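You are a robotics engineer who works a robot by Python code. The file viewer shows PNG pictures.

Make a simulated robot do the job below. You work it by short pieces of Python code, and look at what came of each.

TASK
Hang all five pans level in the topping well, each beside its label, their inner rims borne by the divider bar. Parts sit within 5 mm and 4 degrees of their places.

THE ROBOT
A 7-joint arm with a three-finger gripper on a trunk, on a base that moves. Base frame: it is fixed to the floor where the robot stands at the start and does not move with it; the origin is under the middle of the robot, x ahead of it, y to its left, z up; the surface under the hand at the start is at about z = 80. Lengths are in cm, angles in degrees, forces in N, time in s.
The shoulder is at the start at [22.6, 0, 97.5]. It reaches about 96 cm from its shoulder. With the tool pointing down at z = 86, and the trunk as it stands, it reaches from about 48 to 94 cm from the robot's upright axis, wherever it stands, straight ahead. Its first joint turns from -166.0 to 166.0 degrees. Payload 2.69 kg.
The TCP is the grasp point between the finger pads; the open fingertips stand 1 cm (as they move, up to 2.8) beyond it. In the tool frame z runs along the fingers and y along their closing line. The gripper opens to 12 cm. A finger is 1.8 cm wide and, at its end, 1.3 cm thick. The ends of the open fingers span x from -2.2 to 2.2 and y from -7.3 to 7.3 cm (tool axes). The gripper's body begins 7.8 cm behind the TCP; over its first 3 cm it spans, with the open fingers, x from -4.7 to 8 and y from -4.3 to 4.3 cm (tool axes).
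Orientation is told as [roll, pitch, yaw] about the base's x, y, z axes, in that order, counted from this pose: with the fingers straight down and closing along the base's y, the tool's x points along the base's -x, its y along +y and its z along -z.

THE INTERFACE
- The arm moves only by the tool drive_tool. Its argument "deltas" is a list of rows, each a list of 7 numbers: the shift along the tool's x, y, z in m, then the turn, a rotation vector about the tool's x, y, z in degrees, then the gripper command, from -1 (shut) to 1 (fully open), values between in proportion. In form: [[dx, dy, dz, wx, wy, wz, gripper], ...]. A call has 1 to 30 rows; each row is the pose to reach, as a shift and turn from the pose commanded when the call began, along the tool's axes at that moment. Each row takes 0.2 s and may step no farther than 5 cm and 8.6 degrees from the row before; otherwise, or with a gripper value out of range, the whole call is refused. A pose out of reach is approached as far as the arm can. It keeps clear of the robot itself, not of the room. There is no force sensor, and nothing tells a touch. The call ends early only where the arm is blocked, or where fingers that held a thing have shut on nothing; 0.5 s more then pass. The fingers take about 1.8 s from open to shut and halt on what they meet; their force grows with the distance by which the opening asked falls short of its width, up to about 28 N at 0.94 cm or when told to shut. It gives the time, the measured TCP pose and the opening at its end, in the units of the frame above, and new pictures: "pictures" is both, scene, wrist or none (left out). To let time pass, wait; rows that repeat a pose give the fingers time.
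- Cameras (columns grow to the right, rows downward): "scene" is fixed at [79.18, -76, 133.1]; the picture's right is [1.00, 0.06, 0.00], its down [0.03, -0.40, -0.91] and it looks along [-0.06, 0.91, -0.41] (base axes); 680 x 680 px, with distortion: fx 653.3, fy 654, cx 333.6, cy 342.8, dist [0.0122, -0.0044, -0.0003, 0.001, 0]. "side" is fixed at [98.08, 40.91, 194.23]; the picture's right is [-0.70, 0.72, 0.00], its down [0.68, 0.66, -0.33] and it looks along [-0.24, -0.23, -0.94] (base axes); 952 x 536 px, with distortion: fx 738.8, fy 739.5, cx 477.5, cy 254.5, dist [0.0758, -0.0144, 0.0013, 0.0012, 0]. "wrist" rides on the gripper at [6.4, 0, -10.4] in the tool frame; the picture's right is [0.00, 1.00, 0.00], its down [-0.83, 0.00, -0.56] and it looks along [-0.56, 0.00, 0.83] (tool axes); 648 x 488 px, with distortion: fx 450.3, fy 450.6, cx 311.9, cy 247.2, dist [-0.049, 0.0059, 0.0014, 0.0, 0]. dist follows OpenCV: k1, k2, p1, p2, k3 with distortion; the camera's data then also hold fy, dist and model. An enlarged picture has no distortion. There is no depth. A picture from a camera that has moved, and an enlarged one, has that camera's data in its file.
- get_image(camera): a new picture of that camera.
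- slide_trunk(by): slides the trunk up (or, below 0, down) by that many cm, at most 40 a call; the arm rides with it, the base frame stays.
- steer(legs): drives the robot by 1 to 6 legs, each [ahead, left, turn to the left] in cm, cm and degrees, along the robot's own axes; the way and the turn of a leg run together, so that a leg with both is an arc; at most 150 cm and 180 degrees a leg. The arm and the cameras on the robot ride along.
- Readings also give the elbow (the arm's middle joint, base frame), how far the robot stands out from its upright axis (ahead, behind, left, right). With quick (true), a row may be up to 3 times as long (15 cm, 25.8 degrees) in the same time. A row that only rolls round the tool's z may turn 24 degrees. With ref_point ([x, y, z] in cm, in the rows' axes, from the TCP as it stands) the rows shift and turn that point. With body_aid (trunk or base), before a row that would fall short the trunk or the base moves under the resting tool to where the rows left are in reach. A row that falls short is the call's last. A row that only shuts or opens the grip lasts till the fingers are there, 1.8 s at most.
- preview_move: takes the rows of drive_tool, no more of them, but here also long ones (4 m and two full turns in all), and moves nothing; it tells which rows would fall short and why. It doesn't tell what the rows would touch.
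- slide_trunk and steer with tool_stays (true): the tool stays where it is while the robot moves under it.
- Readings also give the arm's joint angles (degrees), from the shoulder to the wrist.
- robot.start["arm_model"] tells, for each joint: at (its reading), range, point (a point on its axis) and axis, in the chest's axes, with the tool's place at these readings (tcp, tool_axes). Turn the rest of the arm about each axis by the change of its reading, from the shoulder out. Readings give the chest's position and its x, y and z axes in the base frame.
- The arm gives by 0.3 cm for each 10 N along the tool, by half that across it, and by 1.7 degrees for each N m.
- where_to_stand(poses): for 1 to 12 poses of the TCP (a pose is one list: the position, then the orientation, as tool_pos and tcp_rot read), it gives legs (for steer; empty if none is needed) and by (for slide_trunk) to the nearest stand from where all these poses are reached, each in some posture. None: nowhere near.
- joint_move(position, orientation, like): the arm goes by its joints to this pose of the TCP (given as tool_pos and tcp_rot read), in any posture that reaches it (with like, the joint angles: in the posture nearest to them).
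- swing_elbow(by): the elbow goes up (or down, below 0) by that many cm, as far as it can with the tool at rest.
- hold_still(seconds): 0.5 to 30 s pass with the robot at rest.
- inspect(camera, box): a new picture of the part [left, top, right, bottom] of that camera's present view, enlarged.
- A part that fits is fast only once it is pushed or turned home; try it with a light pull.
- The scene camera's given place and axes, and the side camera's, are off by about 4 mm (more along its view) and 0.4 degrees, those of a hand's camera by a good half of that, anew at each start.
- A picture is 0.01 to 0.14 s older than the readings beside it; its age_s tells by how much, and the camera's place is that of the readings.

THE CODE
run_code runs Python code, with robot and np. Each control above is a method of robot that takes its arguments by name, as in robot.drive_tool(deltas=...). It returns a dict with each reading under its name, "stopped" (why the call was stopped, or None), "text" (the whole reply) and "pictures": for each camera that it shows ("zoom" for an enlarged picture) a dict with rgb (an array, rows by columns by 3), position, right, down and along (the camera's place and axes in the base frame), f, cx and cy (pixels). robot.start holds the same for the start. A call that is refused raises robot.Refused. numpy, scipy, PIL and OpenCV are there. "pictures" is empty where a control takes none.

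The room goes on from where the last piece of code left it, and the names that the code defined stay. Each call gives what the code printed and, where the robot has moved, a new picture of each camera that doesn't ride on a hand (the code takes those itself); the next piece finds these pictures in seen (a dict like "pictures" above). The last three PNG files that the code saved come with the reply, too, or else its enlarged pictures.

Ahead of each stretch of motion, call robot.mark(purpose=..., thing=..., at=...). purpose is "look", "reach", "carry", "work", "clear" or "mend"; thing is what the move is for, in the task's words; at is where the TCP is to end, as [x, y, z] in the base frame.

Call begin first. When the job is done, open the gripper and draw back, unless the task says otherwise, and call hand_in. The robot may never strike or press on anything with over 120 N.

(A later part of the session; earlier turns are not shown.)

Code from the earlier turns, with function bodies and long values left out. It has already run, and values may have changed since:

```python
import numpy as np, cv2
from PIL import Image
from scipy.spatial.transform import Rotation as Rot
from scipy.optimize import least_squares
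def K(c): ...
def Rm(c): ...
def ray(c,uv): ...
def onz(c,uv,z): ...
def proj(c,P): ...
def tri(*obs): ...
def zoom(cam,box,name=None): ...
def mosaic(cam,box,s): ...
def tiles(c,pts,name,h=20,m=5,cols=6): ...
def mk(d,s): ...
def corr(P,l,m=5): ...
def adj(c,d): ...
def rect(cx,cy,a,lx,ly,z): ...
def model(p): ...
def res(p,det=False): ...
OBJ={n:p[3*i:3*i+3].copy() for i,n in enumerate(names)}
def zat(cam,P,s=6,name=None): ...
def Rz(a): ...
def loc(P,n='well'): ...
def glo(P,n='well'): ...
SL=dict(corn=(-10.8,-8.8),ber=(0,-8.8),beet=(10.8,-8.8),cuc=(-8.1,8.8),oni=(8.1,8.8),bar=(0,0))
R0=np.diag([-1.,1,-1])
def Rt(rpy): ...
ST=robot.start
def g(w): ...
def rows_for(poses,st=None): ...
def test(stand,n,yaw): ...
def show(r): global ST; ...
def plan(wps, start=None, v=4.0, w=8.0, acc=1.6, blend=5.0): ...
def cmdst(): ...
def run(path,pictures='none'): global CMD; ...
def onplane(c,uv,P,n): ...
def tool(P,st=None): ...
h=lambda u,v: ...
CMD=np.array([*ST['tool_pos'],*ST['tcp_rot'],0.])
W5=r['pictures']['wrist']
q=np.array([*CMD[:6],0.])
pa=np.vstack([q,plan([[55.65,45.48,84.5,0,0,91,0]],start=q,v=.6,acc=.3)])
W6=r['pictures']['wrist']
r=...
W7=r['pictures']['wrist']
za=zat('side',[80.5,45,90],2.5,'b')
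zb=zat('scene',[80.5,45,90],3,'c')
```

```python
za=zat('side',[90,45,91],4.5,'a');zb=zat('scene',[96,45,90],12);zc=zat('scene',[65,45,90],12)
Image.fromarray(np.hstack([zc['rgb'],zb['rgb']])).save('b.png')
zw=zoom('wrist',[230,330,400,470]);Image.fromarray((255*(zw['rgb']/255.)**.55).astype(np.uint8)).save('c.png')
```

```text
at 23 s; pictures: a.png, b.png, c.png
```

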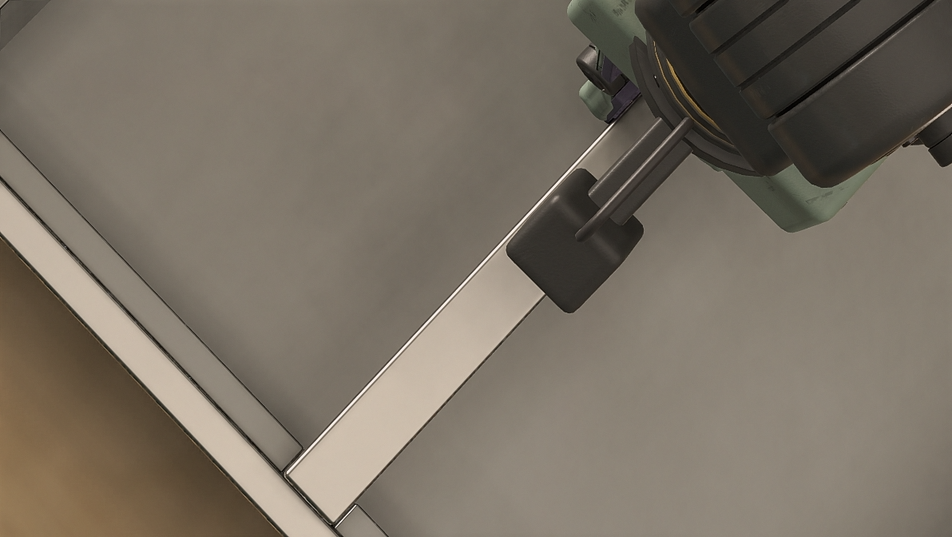

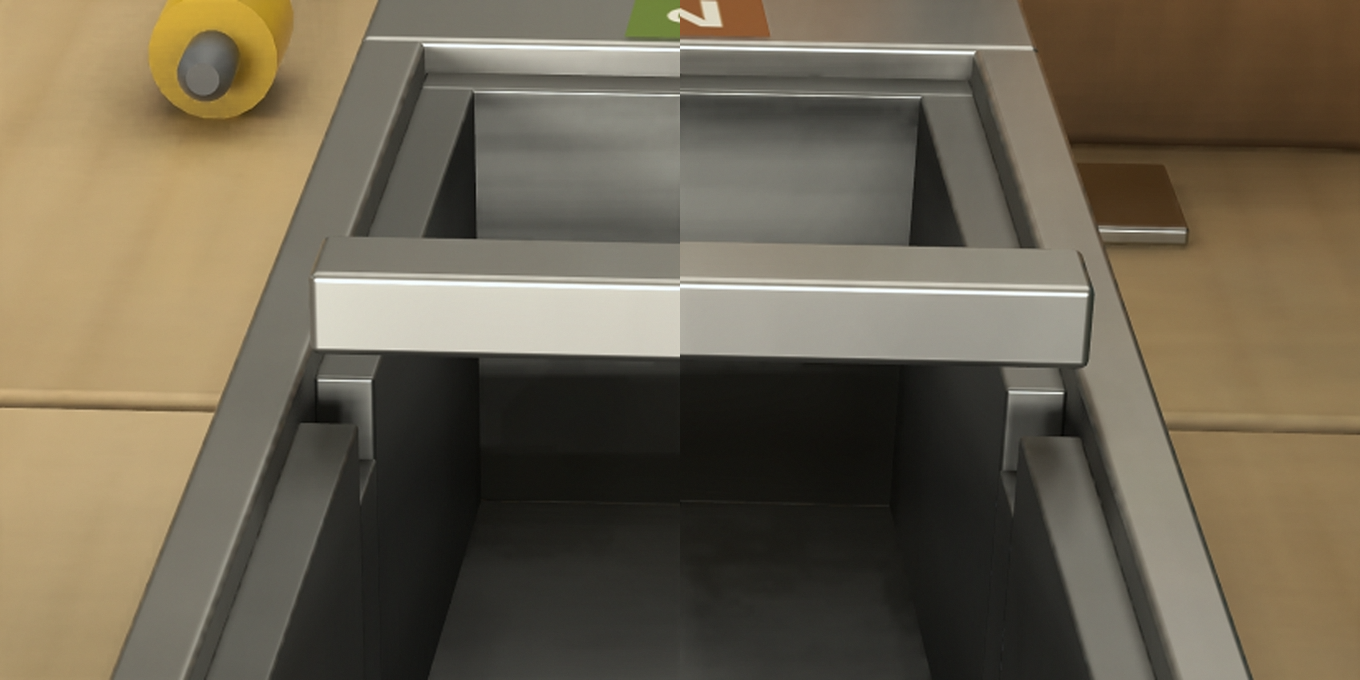

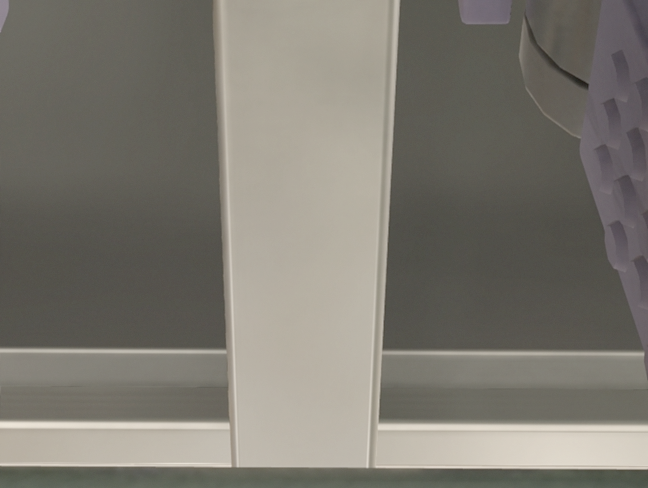

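```python
P,e=tri((za,(283,474)),(zb,(1094-680,290)));print(loc(P),e)
P2,e=tri((za,(334,527)),(zb,(1081-680,250)));print(loc(P2),e)
z=P[2]
print('edge',[loc(onz(za,q,z)) for q in [(283,474),(614,121),(546,296)]])
print('notch',[loc(onz(za,q,89.03)) for q in [(303,448),(355,504)]])
print('left end',[loc(onz(zc,q,z)) for q in [(311,276),(327,236)]])
print('notch L',[loc(onz(zc,q,89.03)) for q in [(317,377),(300,423),(374,378)]],'R',[loc(onz(zb,(q[0]-680,q[1]),89.03)) for q in [(1064,391),(1080,437),(1006,390)]])
```

```text
[16.28 -1.08 91.52] [0.0, 0.0]
[16.28  0.96 91.49] [0.01, 0.01]
edge [array([16.28, -1.08, 91.52]), array([ 2.17, -1.04, 91.52]), array([ 7.28,  0.94, 91.52])]
notch [array([15.3 , -1.11, 89.03]), array([15.33,  1.07, 89.03])]
left end [array([-15.96,  -1.03,  91.52]), array([-15.94,   0.96,  91.52])]
notch L [array([-16.19,   1.12,  89.03]), array([-16.19,  -1.08,  89.03]), array([-15.25,   1.13,  89.03])] R [array([16.22,  1.06, 89.03]), array([16.25, -1.1 , 89.03]), array([15.28,  1.04, 89.03])]
at 23 s; pictures: none, as the robot has not moved
```

```python
r=run(plan([[80.56,44.9,92.8,0,0,179.3,0],[80.56,44.9,90.63,0,0,179.3,0]],blend=.1,v=.5,acc=.3),'wrist')
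zb=zat('scene',[96,45,90],12);zc=zat('scene',[65,45,90],12)
Image.fromarray(np.hstack([zc['rgb'],zb['rgb']])).save('b.png')
```

```text
{'stopped': None, 'clock': 24.5, 'tool_pos': [80.73, 44.89, 90.68], 'tcp_rot': [0.0, 0.0, 179.2], 'width': 2.0, 'joint angles': [-64.2, 107.2, 88.8, 94.1, 72.8, 90.0, -9.2], 'elbow': [44.38, 47.89, 113.25], 'robot x, y, heading': [16.2, 6.13, 19.8], 'chest position': [28.21, 10.62, 102.5]}
rows 7 err [ 0.17 -0.01  0.05] [ 0.   0.  -0.1]
at 25 s; pictures: scene, side, b.png
```

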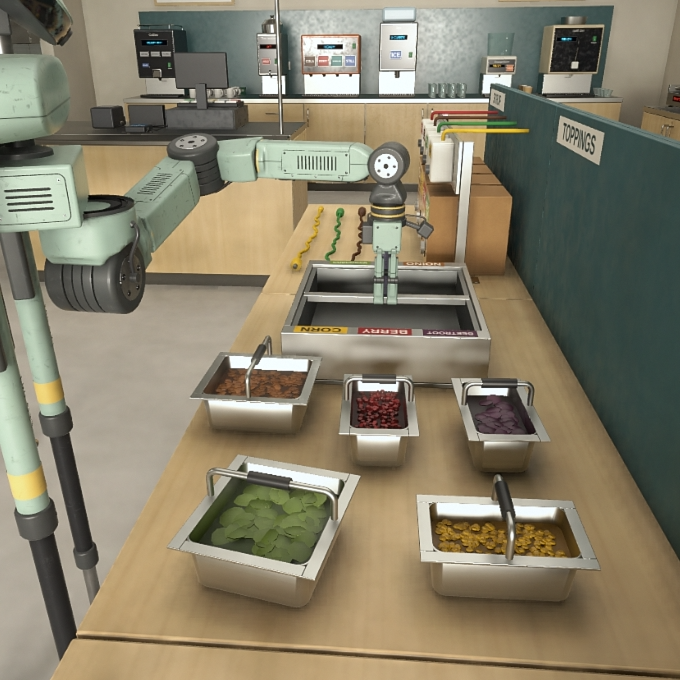

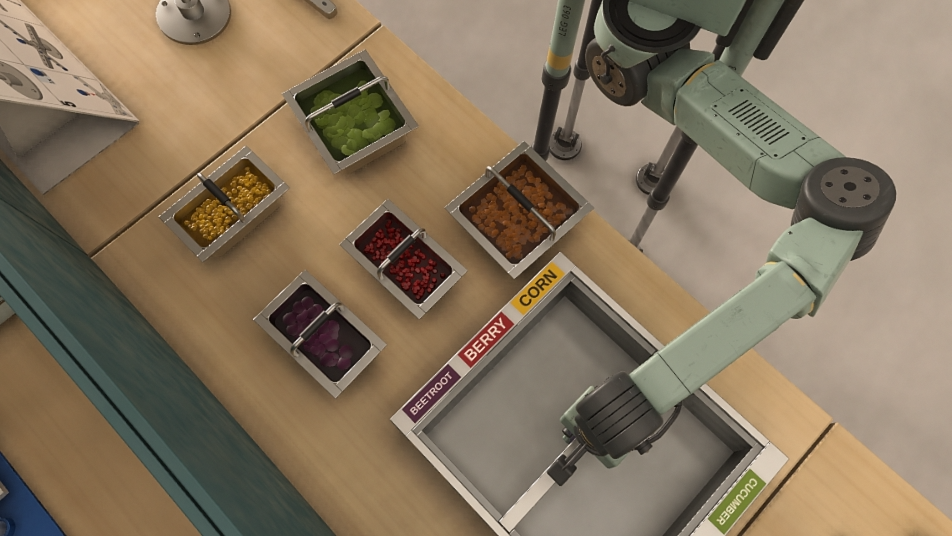

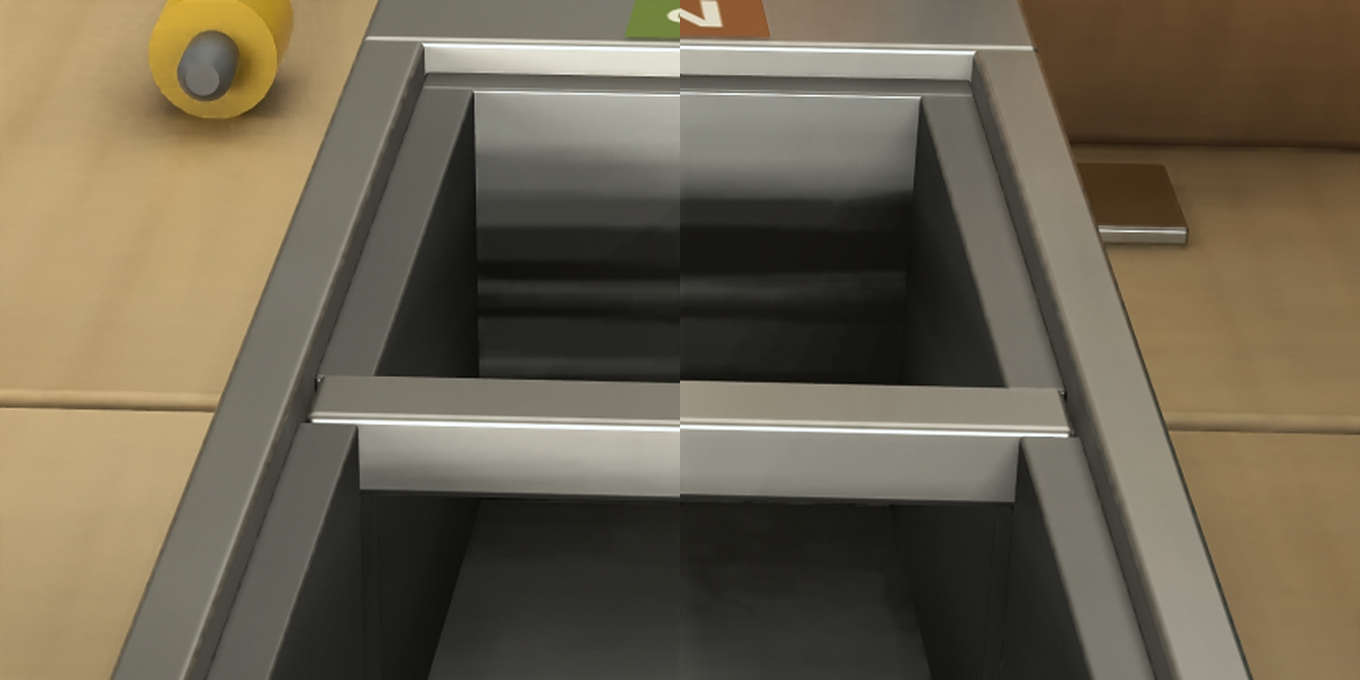

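```python
def release_and_reach(n,yaw,off=(0,0),zt=98.5,wo=4.5,dry=False):
    q=np.array([*CMD[:6],wo]);o=OBJ[n][:2]+off
    pa=plan([[*q[:2],zt,*q[3:]],[*o,zt,0,0,yaw,wo],[*o,91.0,0,0,yaw,wo]],start=q,blend=3,v=3.8,w=8,acc=1.3)
    return np.vstack([q,pa,[*pa[-1,:6],0]])
pa=release_and_reach('oni',86.8,(.05,0));print(len(pa))
s=glo([*SL['oni'],0])
nxt=[[*pa[-1,:2],103.5,0,0,86.8,0],[*s[:2],103.5,0,0,179.3,0],[*s[:2],93.6,0,0,179.3,0]]
print(robot.preview_move(deltas=rows_for(list(pa)+nxt,cmdst()))['text'])
```

```text
20
would fall short: row 18, 19, 20 (row 18: joint 4 at its end (1 is at the shoulder); short by 1.6 cm and 0.0 degrees; another posture of the arm reaches the last pose; with body_aid the robot looks for a place from which the rows are in reach)
at 25 s; pictures: scene, side
```

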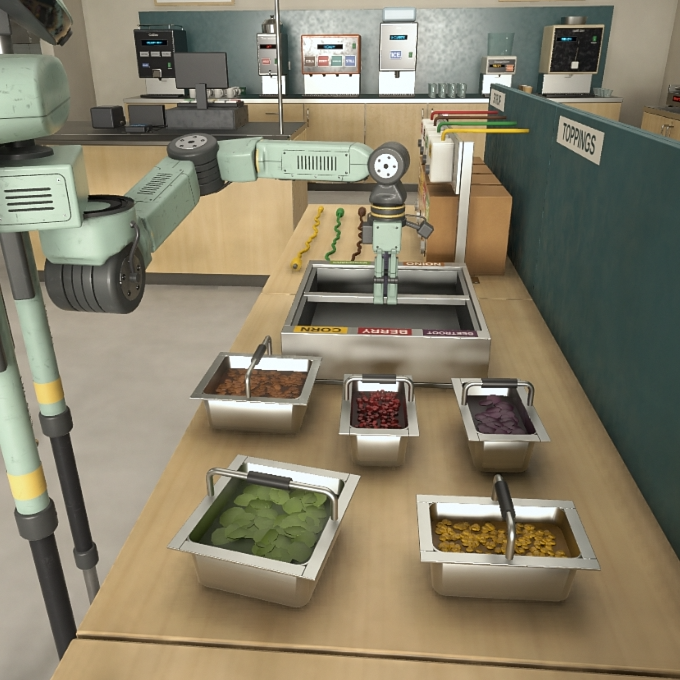

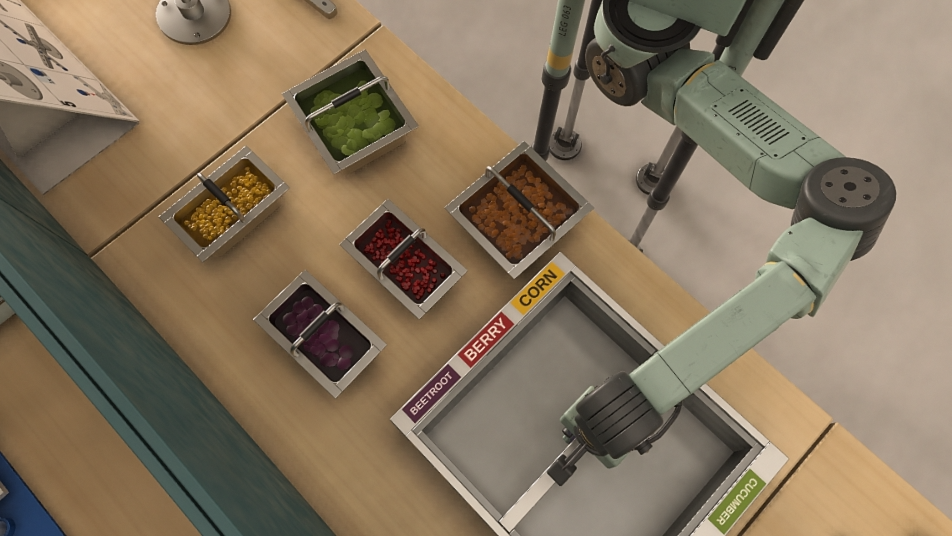

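```python
def release_and_reach(n,yaw,off=(0,0),zt=98.5,wo=4.5,roll=0,shut=True):
    q=np.array([*CMD[:6],wo]);o=OBJ[n][:2]+off-.65*Rt([roll,0,yaw])[:2,2]
    pa=plan([[*q[:2],zt,*q[3:]],[*o,zt,roll,0,yaw,wo],[*o,91.0,roll,0,yaw,wo]],start=q,blend=3,v=3.8,w=8,acc=1.3)
    return np.vstack([q,pa]+([[*pa[-1,:6],0]] if shut else []))
pa=release_and_reach('oni',86.8,(.05,0),roll=7,shut=False);print(len(pa))
nxt=[[*pa[-1,:2],103,7,0,86.8,0],[75,35,103,7,0,133,0],[*s[:2],102.5,7,0,179.3,0],[*s[:2],93.6,7,0,179.3,0]]
t=robot.preview_move(deltas=rows_for(list(pa)+nxt,cmdst()))['text'];print(t)
if 'every row' in t:
    robot.mark(purpose='clear',thing='divider bar',at=[float(x) for x in pa[0,:3]]);run(pa[:1])
    robot.mark(purpose='reach',thing='onion pan',at=[float(x) for x in pa[-1,:3]]);r=run(pa[1:],'wrist')
    W8=r['pictures']['wrist'];Image.fromarray(W8['rgb']).resize((1296,976),Image.BICUBIC).save('a.png')
    zb=zat('scene',[61,14,88],5,'b');za=zat('side',[80.5,45,89],2.5,'c')
```

```text
19
every row is in reach
{'stopped': None, 'clock': 25.3, 'tool_pos': [80.74, 44.89, 90.68], 'tcp_rot': [0.0, 0.0, 179.2], 'width': 4.49, 'joint angles': [-64.2, 107.2, 88.8, 94.0, 72.9, 90.0, -9.2], 'elbow': [44.61, 47.87, 112.95], 'robot x, y, heading': [16.2, 6.13, 19.8], 'chest position': [28.2, 10.62, 102.5]}
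rows 1 err [ 0.18 -0.01  0.05] [ 0.   0.  -0.1]
{'stopped': None, 'clock': 29.2, 'tool_pos': [60.92, 14.12, 91.04], 'tcp_rot': [7.1, -0.1, 86.7], 'width': 4.45, 'joint angles': [-56.4, 104.5, 68.6, 144.3, 57.9, 93.0, 22.3], 'elbow': [49.14, 46.75, 112.95], 'robot x, y, heading': [16.2, 6.13, 19.8], 'chest position': [28.2, 10.62, 102.5]}
rows 18 err [-0.13  0.04  0.04] [ 0.1 -0.1 -0.1]
at 29 s; pictures: scene, side, a.png, b.png, c.png
```

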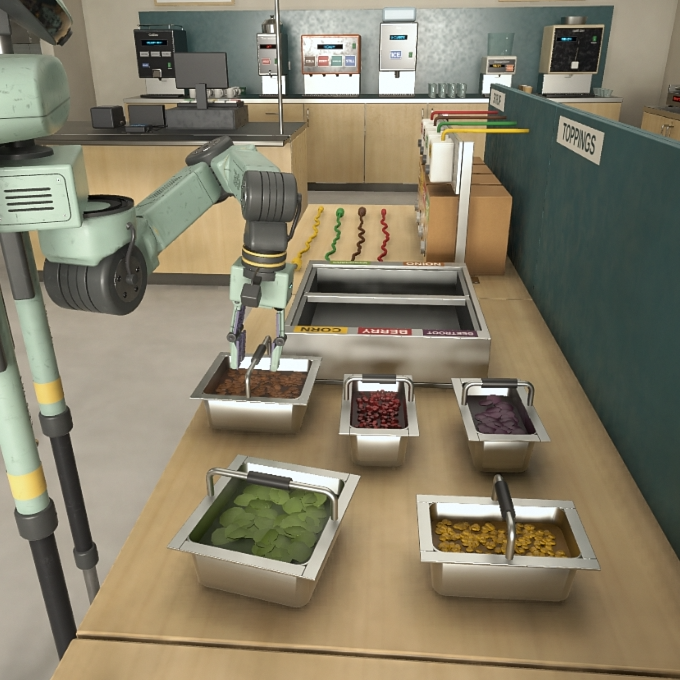

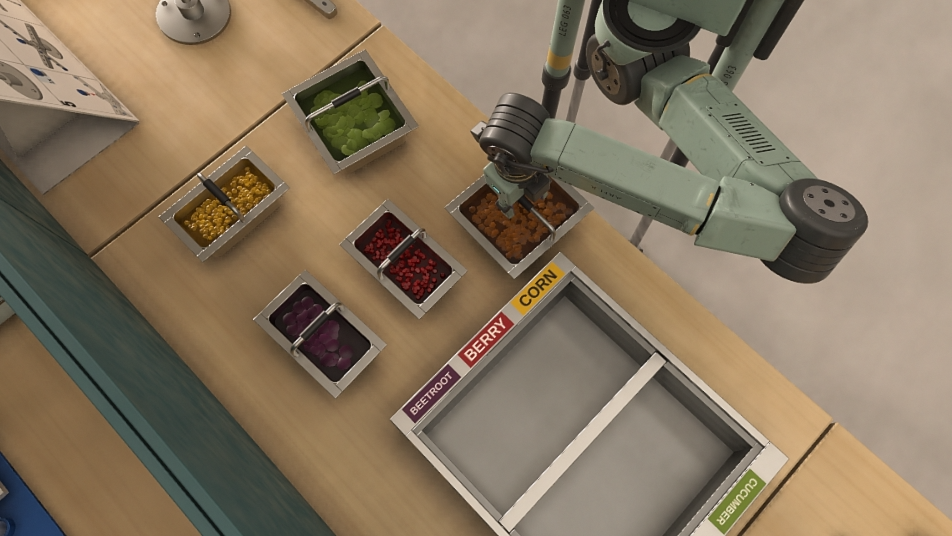

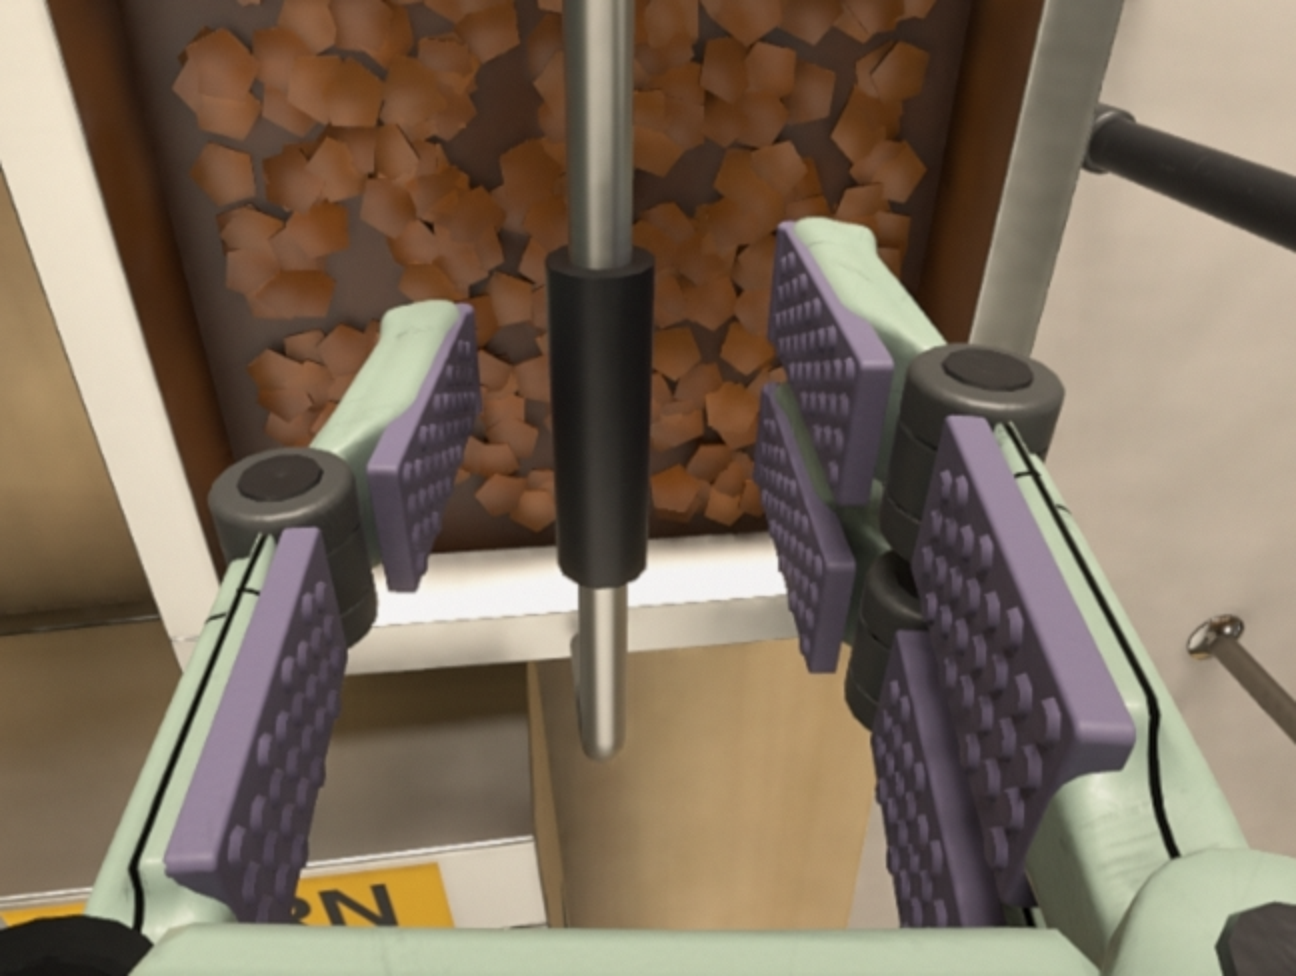

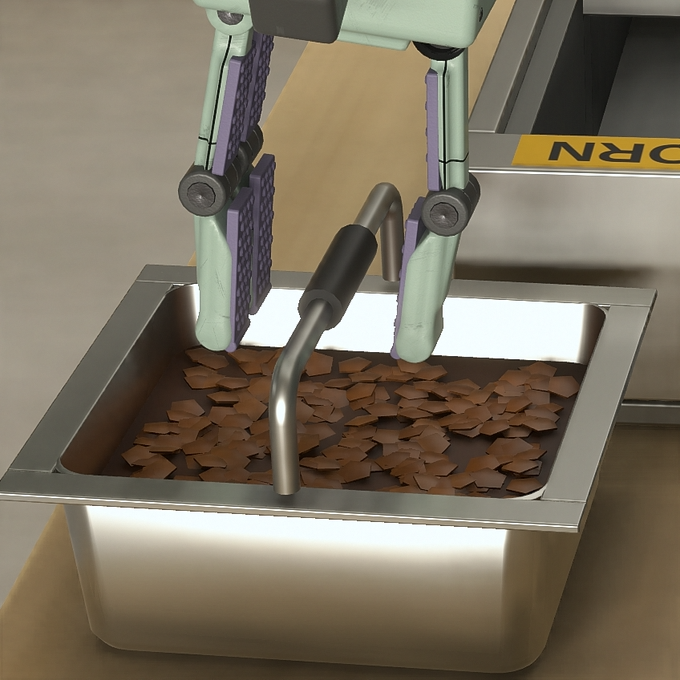

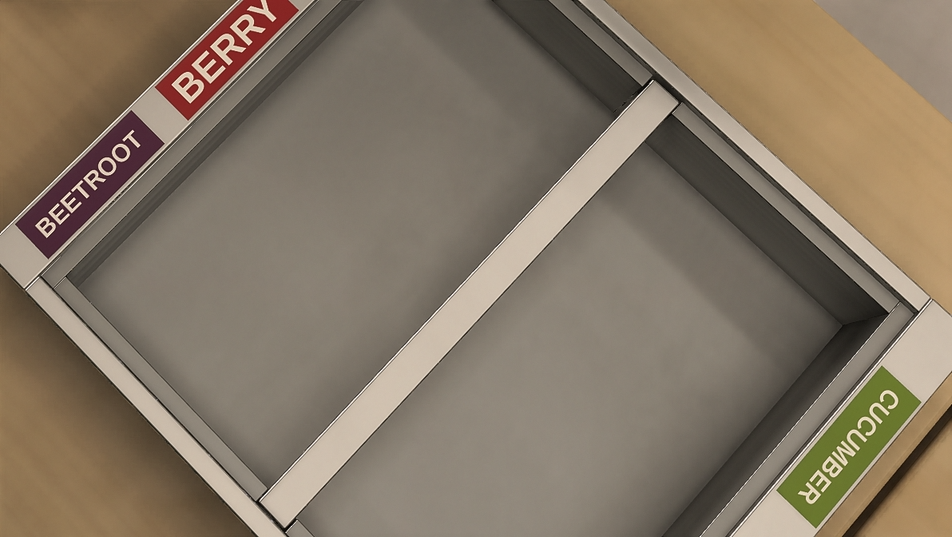

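```python
q=CMD.copy();q[0]+=.27;q[1]-=.015;q[6]=3.0
robot.mark(purpose='reach',thing='onion pan',at=[float(x) for x in q[:3]])
r=run(np.array([q,[*q[:6],0]]),'wrist');Wg=r['pictures']['wrist']
assert 1.0<r['width']<1.7
s=glo([*SL['oni'],0])+[0,.13,0]
robot.mark(purpose='carry',thing='onion pan',at=[float(s[0]),float(s[1]),93.6])
pa=plan([[*q[:2],103,7,0,86.8,0],[*s[:2],102.8,7,0,179.3,0],[*s[:2],101,7,0,179.3,0]],blend=[2,1.5],v=2.5,w=6,acc=.7);print(len(pa))
r=run(pa,'wrist');Wh=r['pictures']['wrist'];Image.fromarray(np.hstack([Wg['rgb'],Wh['rgb']])).save('a.png')
zb=zat('scene',[*s[:2],94],5,'b');za=zat('side',[84,50,92],3.5,'c')
```

```text
{'stopped': None, 'clock': 30.3, 'tool_pos': [61.3, 14.14, 91.05], 'tcp_rot': [7.1, -0.1, 86.7], 'width': 1.31, 'joint angles': [-56.1, 104.5, 68.9, 143.8, 58.1, 93.1, 22.5], 'elbow': [49.14, 46.89, 112.92], 'robot x, y, heading': [16.2, 6.13, 19.8], 'chest position': [28.2, 10.62, 102.5]}
rows 2 err [-0.02  0.07  0.05] [ 0.1 -0.1 -0.1]
29
{'stopped': None, 'clock': 36.8, 'tool_pos': [88.8, 53.7, 101.09], 'tcp_rot': [7.2, 0.0, 179.0], 'width': 1.31, 'joint angles': [-40.7, 108.8, 88.3, 39.5, 72.0, 107.8, 18.2], 'elbow': [57.36, 42.05, 114.09], 'robot x, y, heading': [16.21, 6.13, 19.8], 'chest position': [28.22, 10.65, 102.46]}
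rows 29 err [0.03 0.04 0.09] [ 0.2  0.  -0.3]
at 37 s; pictures: scene, side, a.png, b.png, c.png
```

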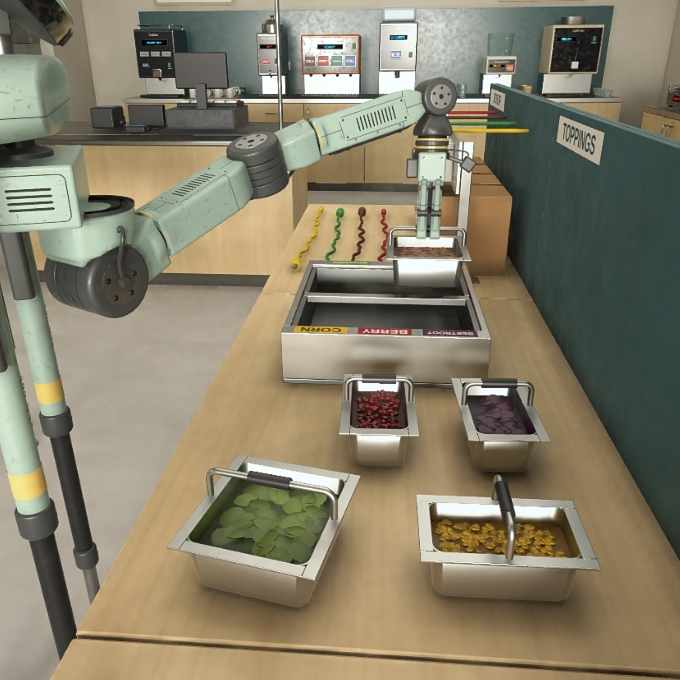

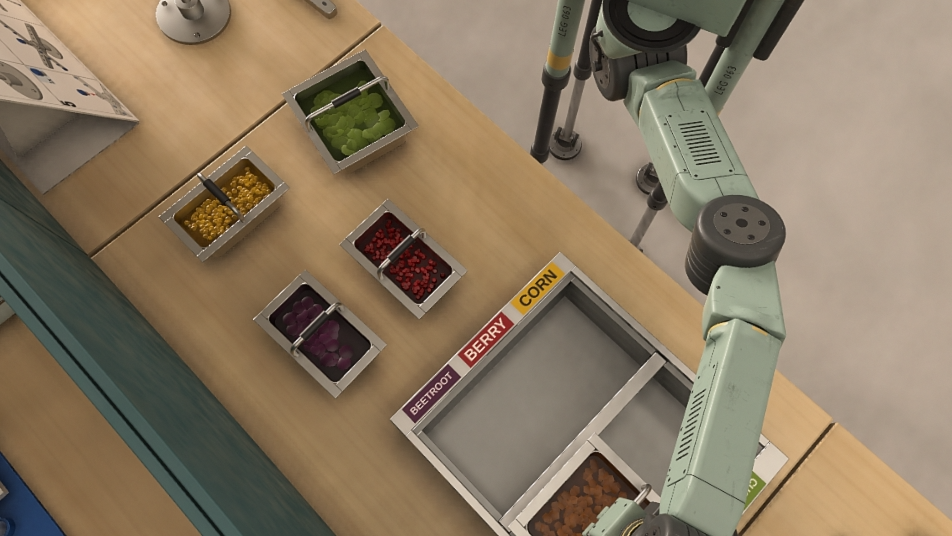

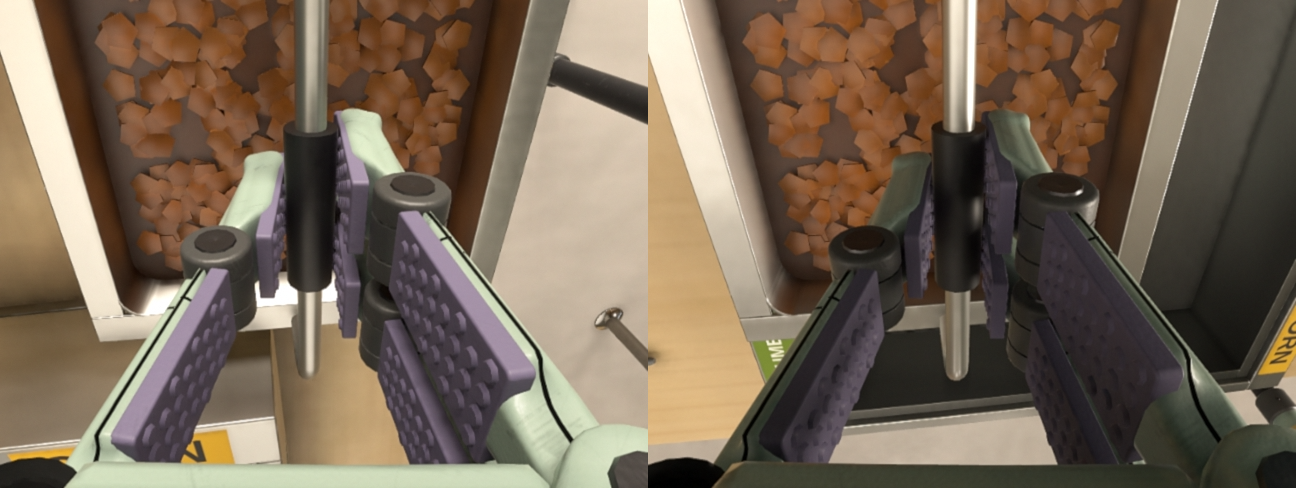

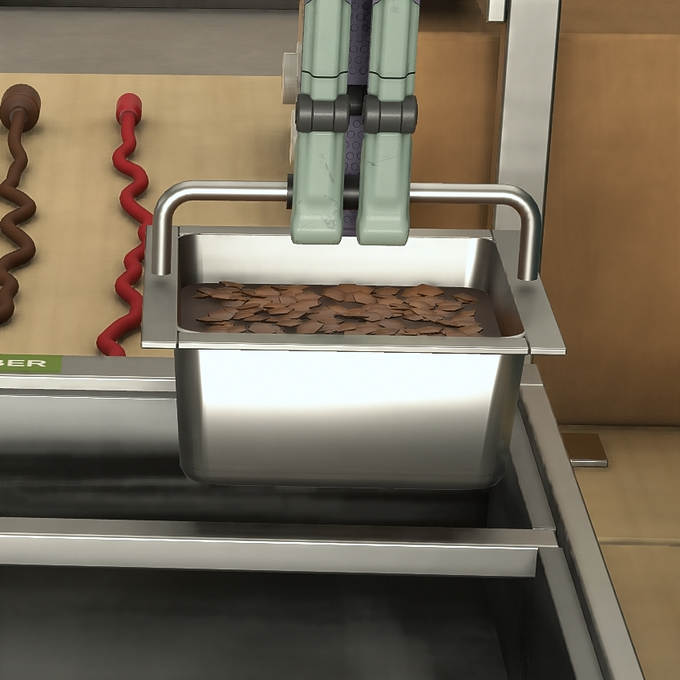

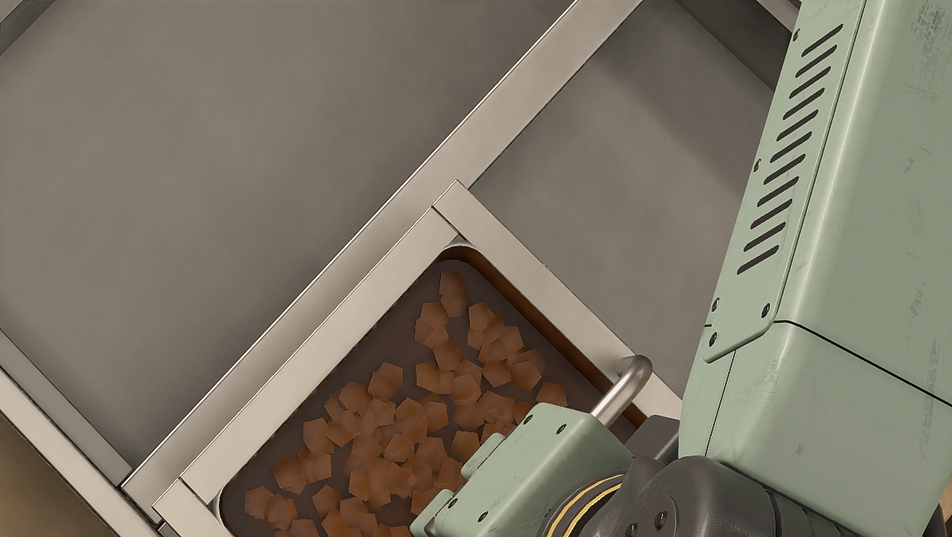

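```python
DIM=dict(oni=(16.0,17.42),cuc=(16.0,17.42),corn=(10.6,17.42),ber=(10.6,17.42),beet=(10.6,17.42))
def corners(n,x):
    lx,ly=DIM[n];L=np.array([[-lx/2,-ly/2,0],[-lx/2,ly/2,0],[lx/2,ly/2,0],[lx/2,-ly/2,0]])
    return glo(L@Rot.from_euler('xyz',x[3:],degrees=True).as_matrix().T+x[:3])
def fitpan(n,obs):
    f=lambda x:np.r_[np.concatenate([proj(c,corners(n,x)[i])[0]-uv for c,i,uv in obs]),x[3:5]*.02]
    so=least_squares(f,[*SL[n],92,0,0,0]);print(n,'pose in well',so.x,'res',np.abs(so.fun).max().round(1));return so.x
x=fitpan('oni',[(za,0,(457,179)),(za,3,(151,505)),(zb,0,(141,342)),(zb,3,(566,348)),(zb,1,(147,226))])
print('handle rel TCP', glo(x[:3]+Rot.from_euler('xyz',x[3:],degrees=True).apply([0,0,3.8]))-CMD[:3])
```

```text
oni pose in well [ 7.95  8.77 96.55 -0.25 -0.34 -0.39] res 0.2
handle rel TCP [-0.17 -0.15 -0.65]
at 37 s; pictures: none, as the robot has not moved
```

```python
def corrected(x,tgt):
    Rw=Rz(OBJ['well'][2]);D=Rw@Rot.from_euler('xyz',x[3:],degrees=True).as_matrix().T@Rw.T
    P=glo(tgt)+D@(CMD[:3]-glo(x[:3]));e=Rot.from_matrix(D@Rt(CMD[3:6])@R0).as_euler('xyz',degrees=True)
    e[2]=CMD[5]+(e[2]-CMD[5]+180)%360-180
    return np.array([*P,*e,CMD[6]])
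def lower(x,tgt,v=1.2):
    q=corrected(x,[*tgt,89.23]);q1=q.copy();q1[2]=CMD[2]-min(1.0,(CMD[2]-q[2])*.2);print(q)
    return run(plan([q1,q],blend=.3,v=v,acc=.4),'wrist')
r=lower(x,(8.1,8.78))
zb=zat('scene',[*s[:2],90],6,'b');za=zat('side',[84,50,89],3.5,'c');Image.fromarray(r['pictures']['wrist']['rgb']).save('a.png')
```

```text
[ 88.95  53.65  93.68   6.75  -0.34 179.69   0.  ]
{'stopped': None, 'clock': 39.0, 'tool_pos': [88.96, 53.6, 93.84], 'tcp_rot': [6.7, -0.3, 179.4], 'width': 1.31, 'joint angles': [-45.2, 103.6, 89.5, 50.0, 73.3, 101.0, 13.5], 'elbow': [55.47, 44.34, 111.11], 'robot x, y, heading': [16.2, 6.13, 19.8], 'chest position': [28.2, 10.64, 102.47]}
rows 10 err [ 0.01 -0.05  0.16] [-0.05  0.04 -0.29]
at 39 s; pictures: scene, side, b.png, c.png, a.png
```

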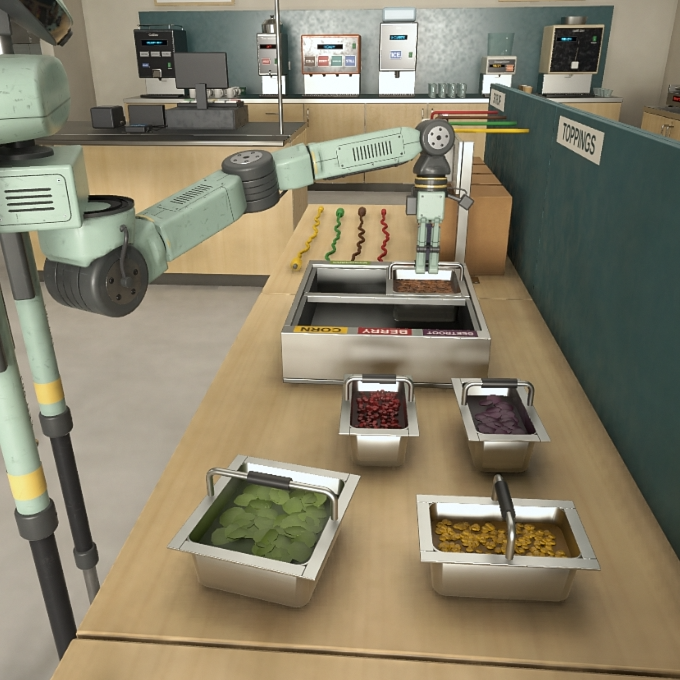

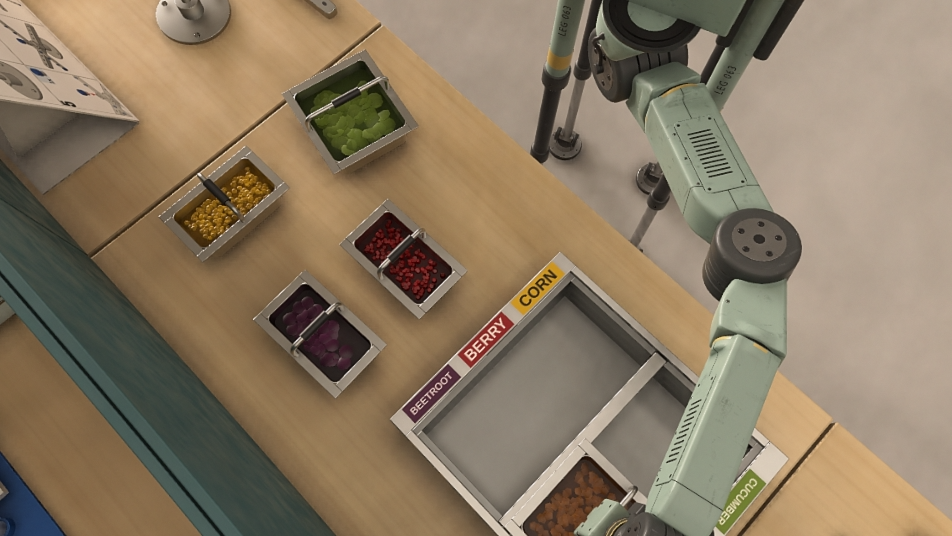

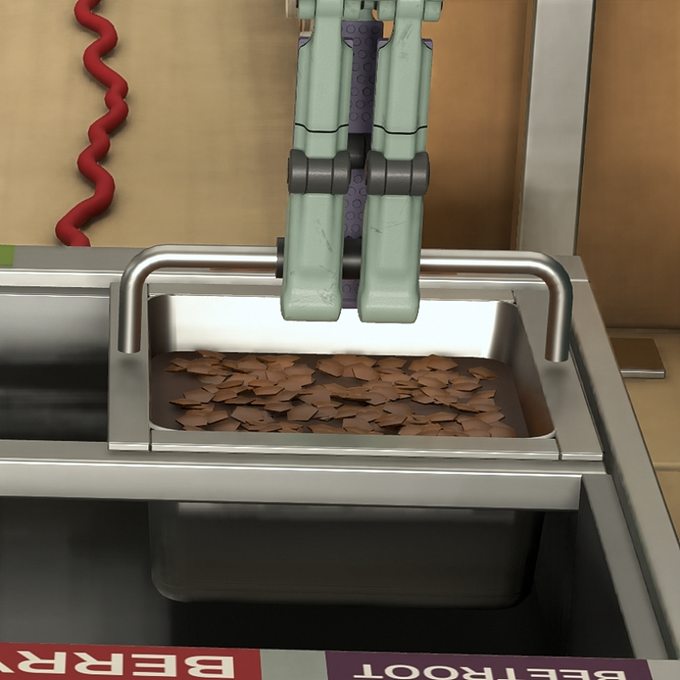

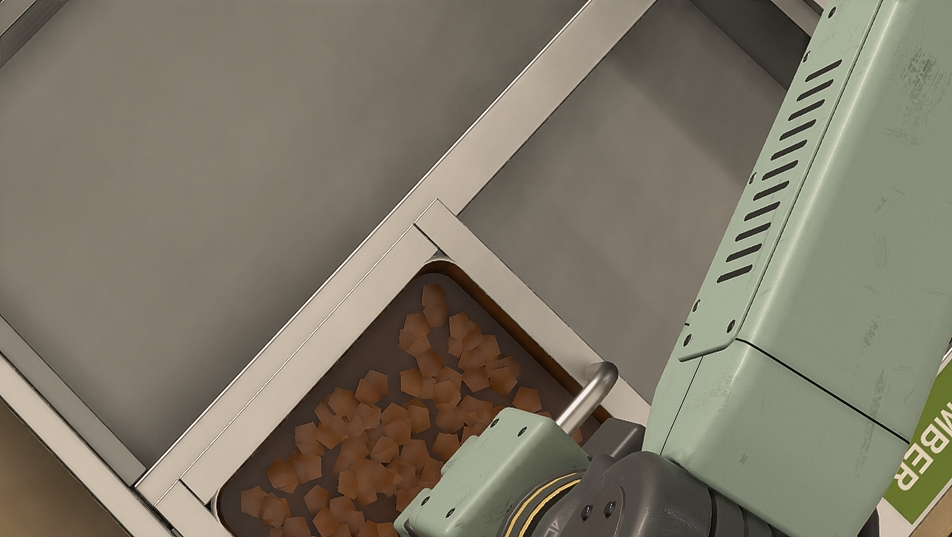

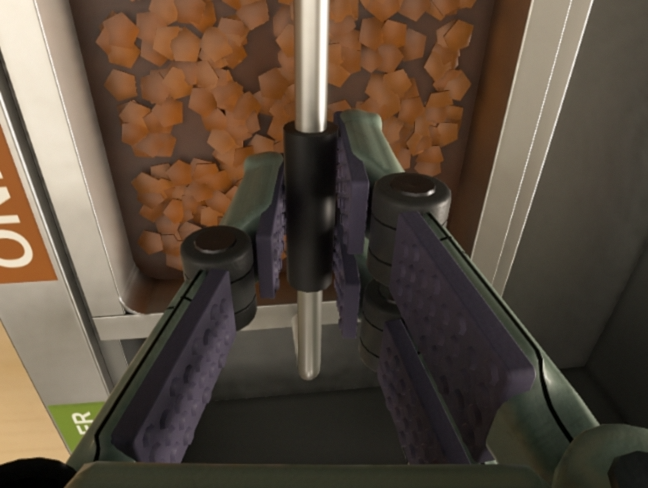

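```python
x=fitpan('oni',[(za,0,(438,198)),(za,3,(154,505)),(zb,0,(108,443)),(zb,3,(603,455)),(zb,1,(110,283))])
```

```text
oni pose in well [ 8.03  8.7  89.3  -0.18  0.19  0.15] res 0.6
at 39 s; pictures: none, as the robot has not moved
```

```python
F=lambda v:[float(a) for a in v]
def let_go(thing,d=None,wo=4.0):
    q=CMD.copy();rows=[]
    if d is not None: q[:3]+=d;rows.append(q.copy())
    q[6]=wo;rows.append(q)
    robot.mark(purpose='clear',thing=thing,at=F(q[:3]));run(np.array(rows))
def reach(n,thing,yaw,off=(0,0),zt=100.,z2=98.):
    q=CMD.copy();o=OBJ[n][:2]+off
    pa=plan([[*q[:2],zt,*q[3:]],[*o,z2,0,0,yaw,q[6]],[*o,91.0,0,0,yaw,q[6]]],blend=3,v=4,w=8,acc=1.3)
    robot.mark(purpose='reach',thing=thing,at=F(pa[-1,:3]));return run(pa,'wrist')
let_go('onion pan',(.07,.08,-.03))
r=reach('cuc','cucumber pan',167.1,(.1,0))
W8=r['pictures']['wrist'];Image.fromarray(W8['rgb']).resize((1296,976),Image.BICUBIC).save('a.png')
zb=zat('scene',[*s[:2],90],6,'b');za=zat('side',[80,53,89],3.2,'c')
```

```text
{'stopped': None, 'clock': 40.5, 'tool_pos': [89.02, 53.61, 93.82], 'tcp_rot': [6.7, -0.3, 179.4], 'width': 3.98, 'joint angles': [-44.8, 103.4, 89.6, 49.3, 73.4, 101.0, 13.9], 'elbow': [55.82, 44.51, 110.89], 'robot x, y, heading': [16.2, 6.13, 19.8], 'chest position': [28.19, 10.63, 102.47]}
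rows 2 err [ 0.   -0.12  0.17] [-0.05  0.04 -0.29]
{'stopped': None, 'clock': 45.8, 'tool_pos': [67.69, -17.72, 91.02], 'tcp_rot': [0.0, -0.1, 167.0], 'width': 3.98, 'joint angles': [7.1, 107.7, 83.0, 113.4, 70.9, 89.2, -88.5], 'elbow': [71.56, 18.14, 114.1], 'robot x, y, heading': [16.2, 6.13, 19.8], 'chest position': [28.12, 10.66, 102.61]}
rows 25 err [-0.13  0.13  0.02] [ 0.  -0.1 -0.1]
at 46 s; pictures: scene, side, a.png, b.png, c.png
```

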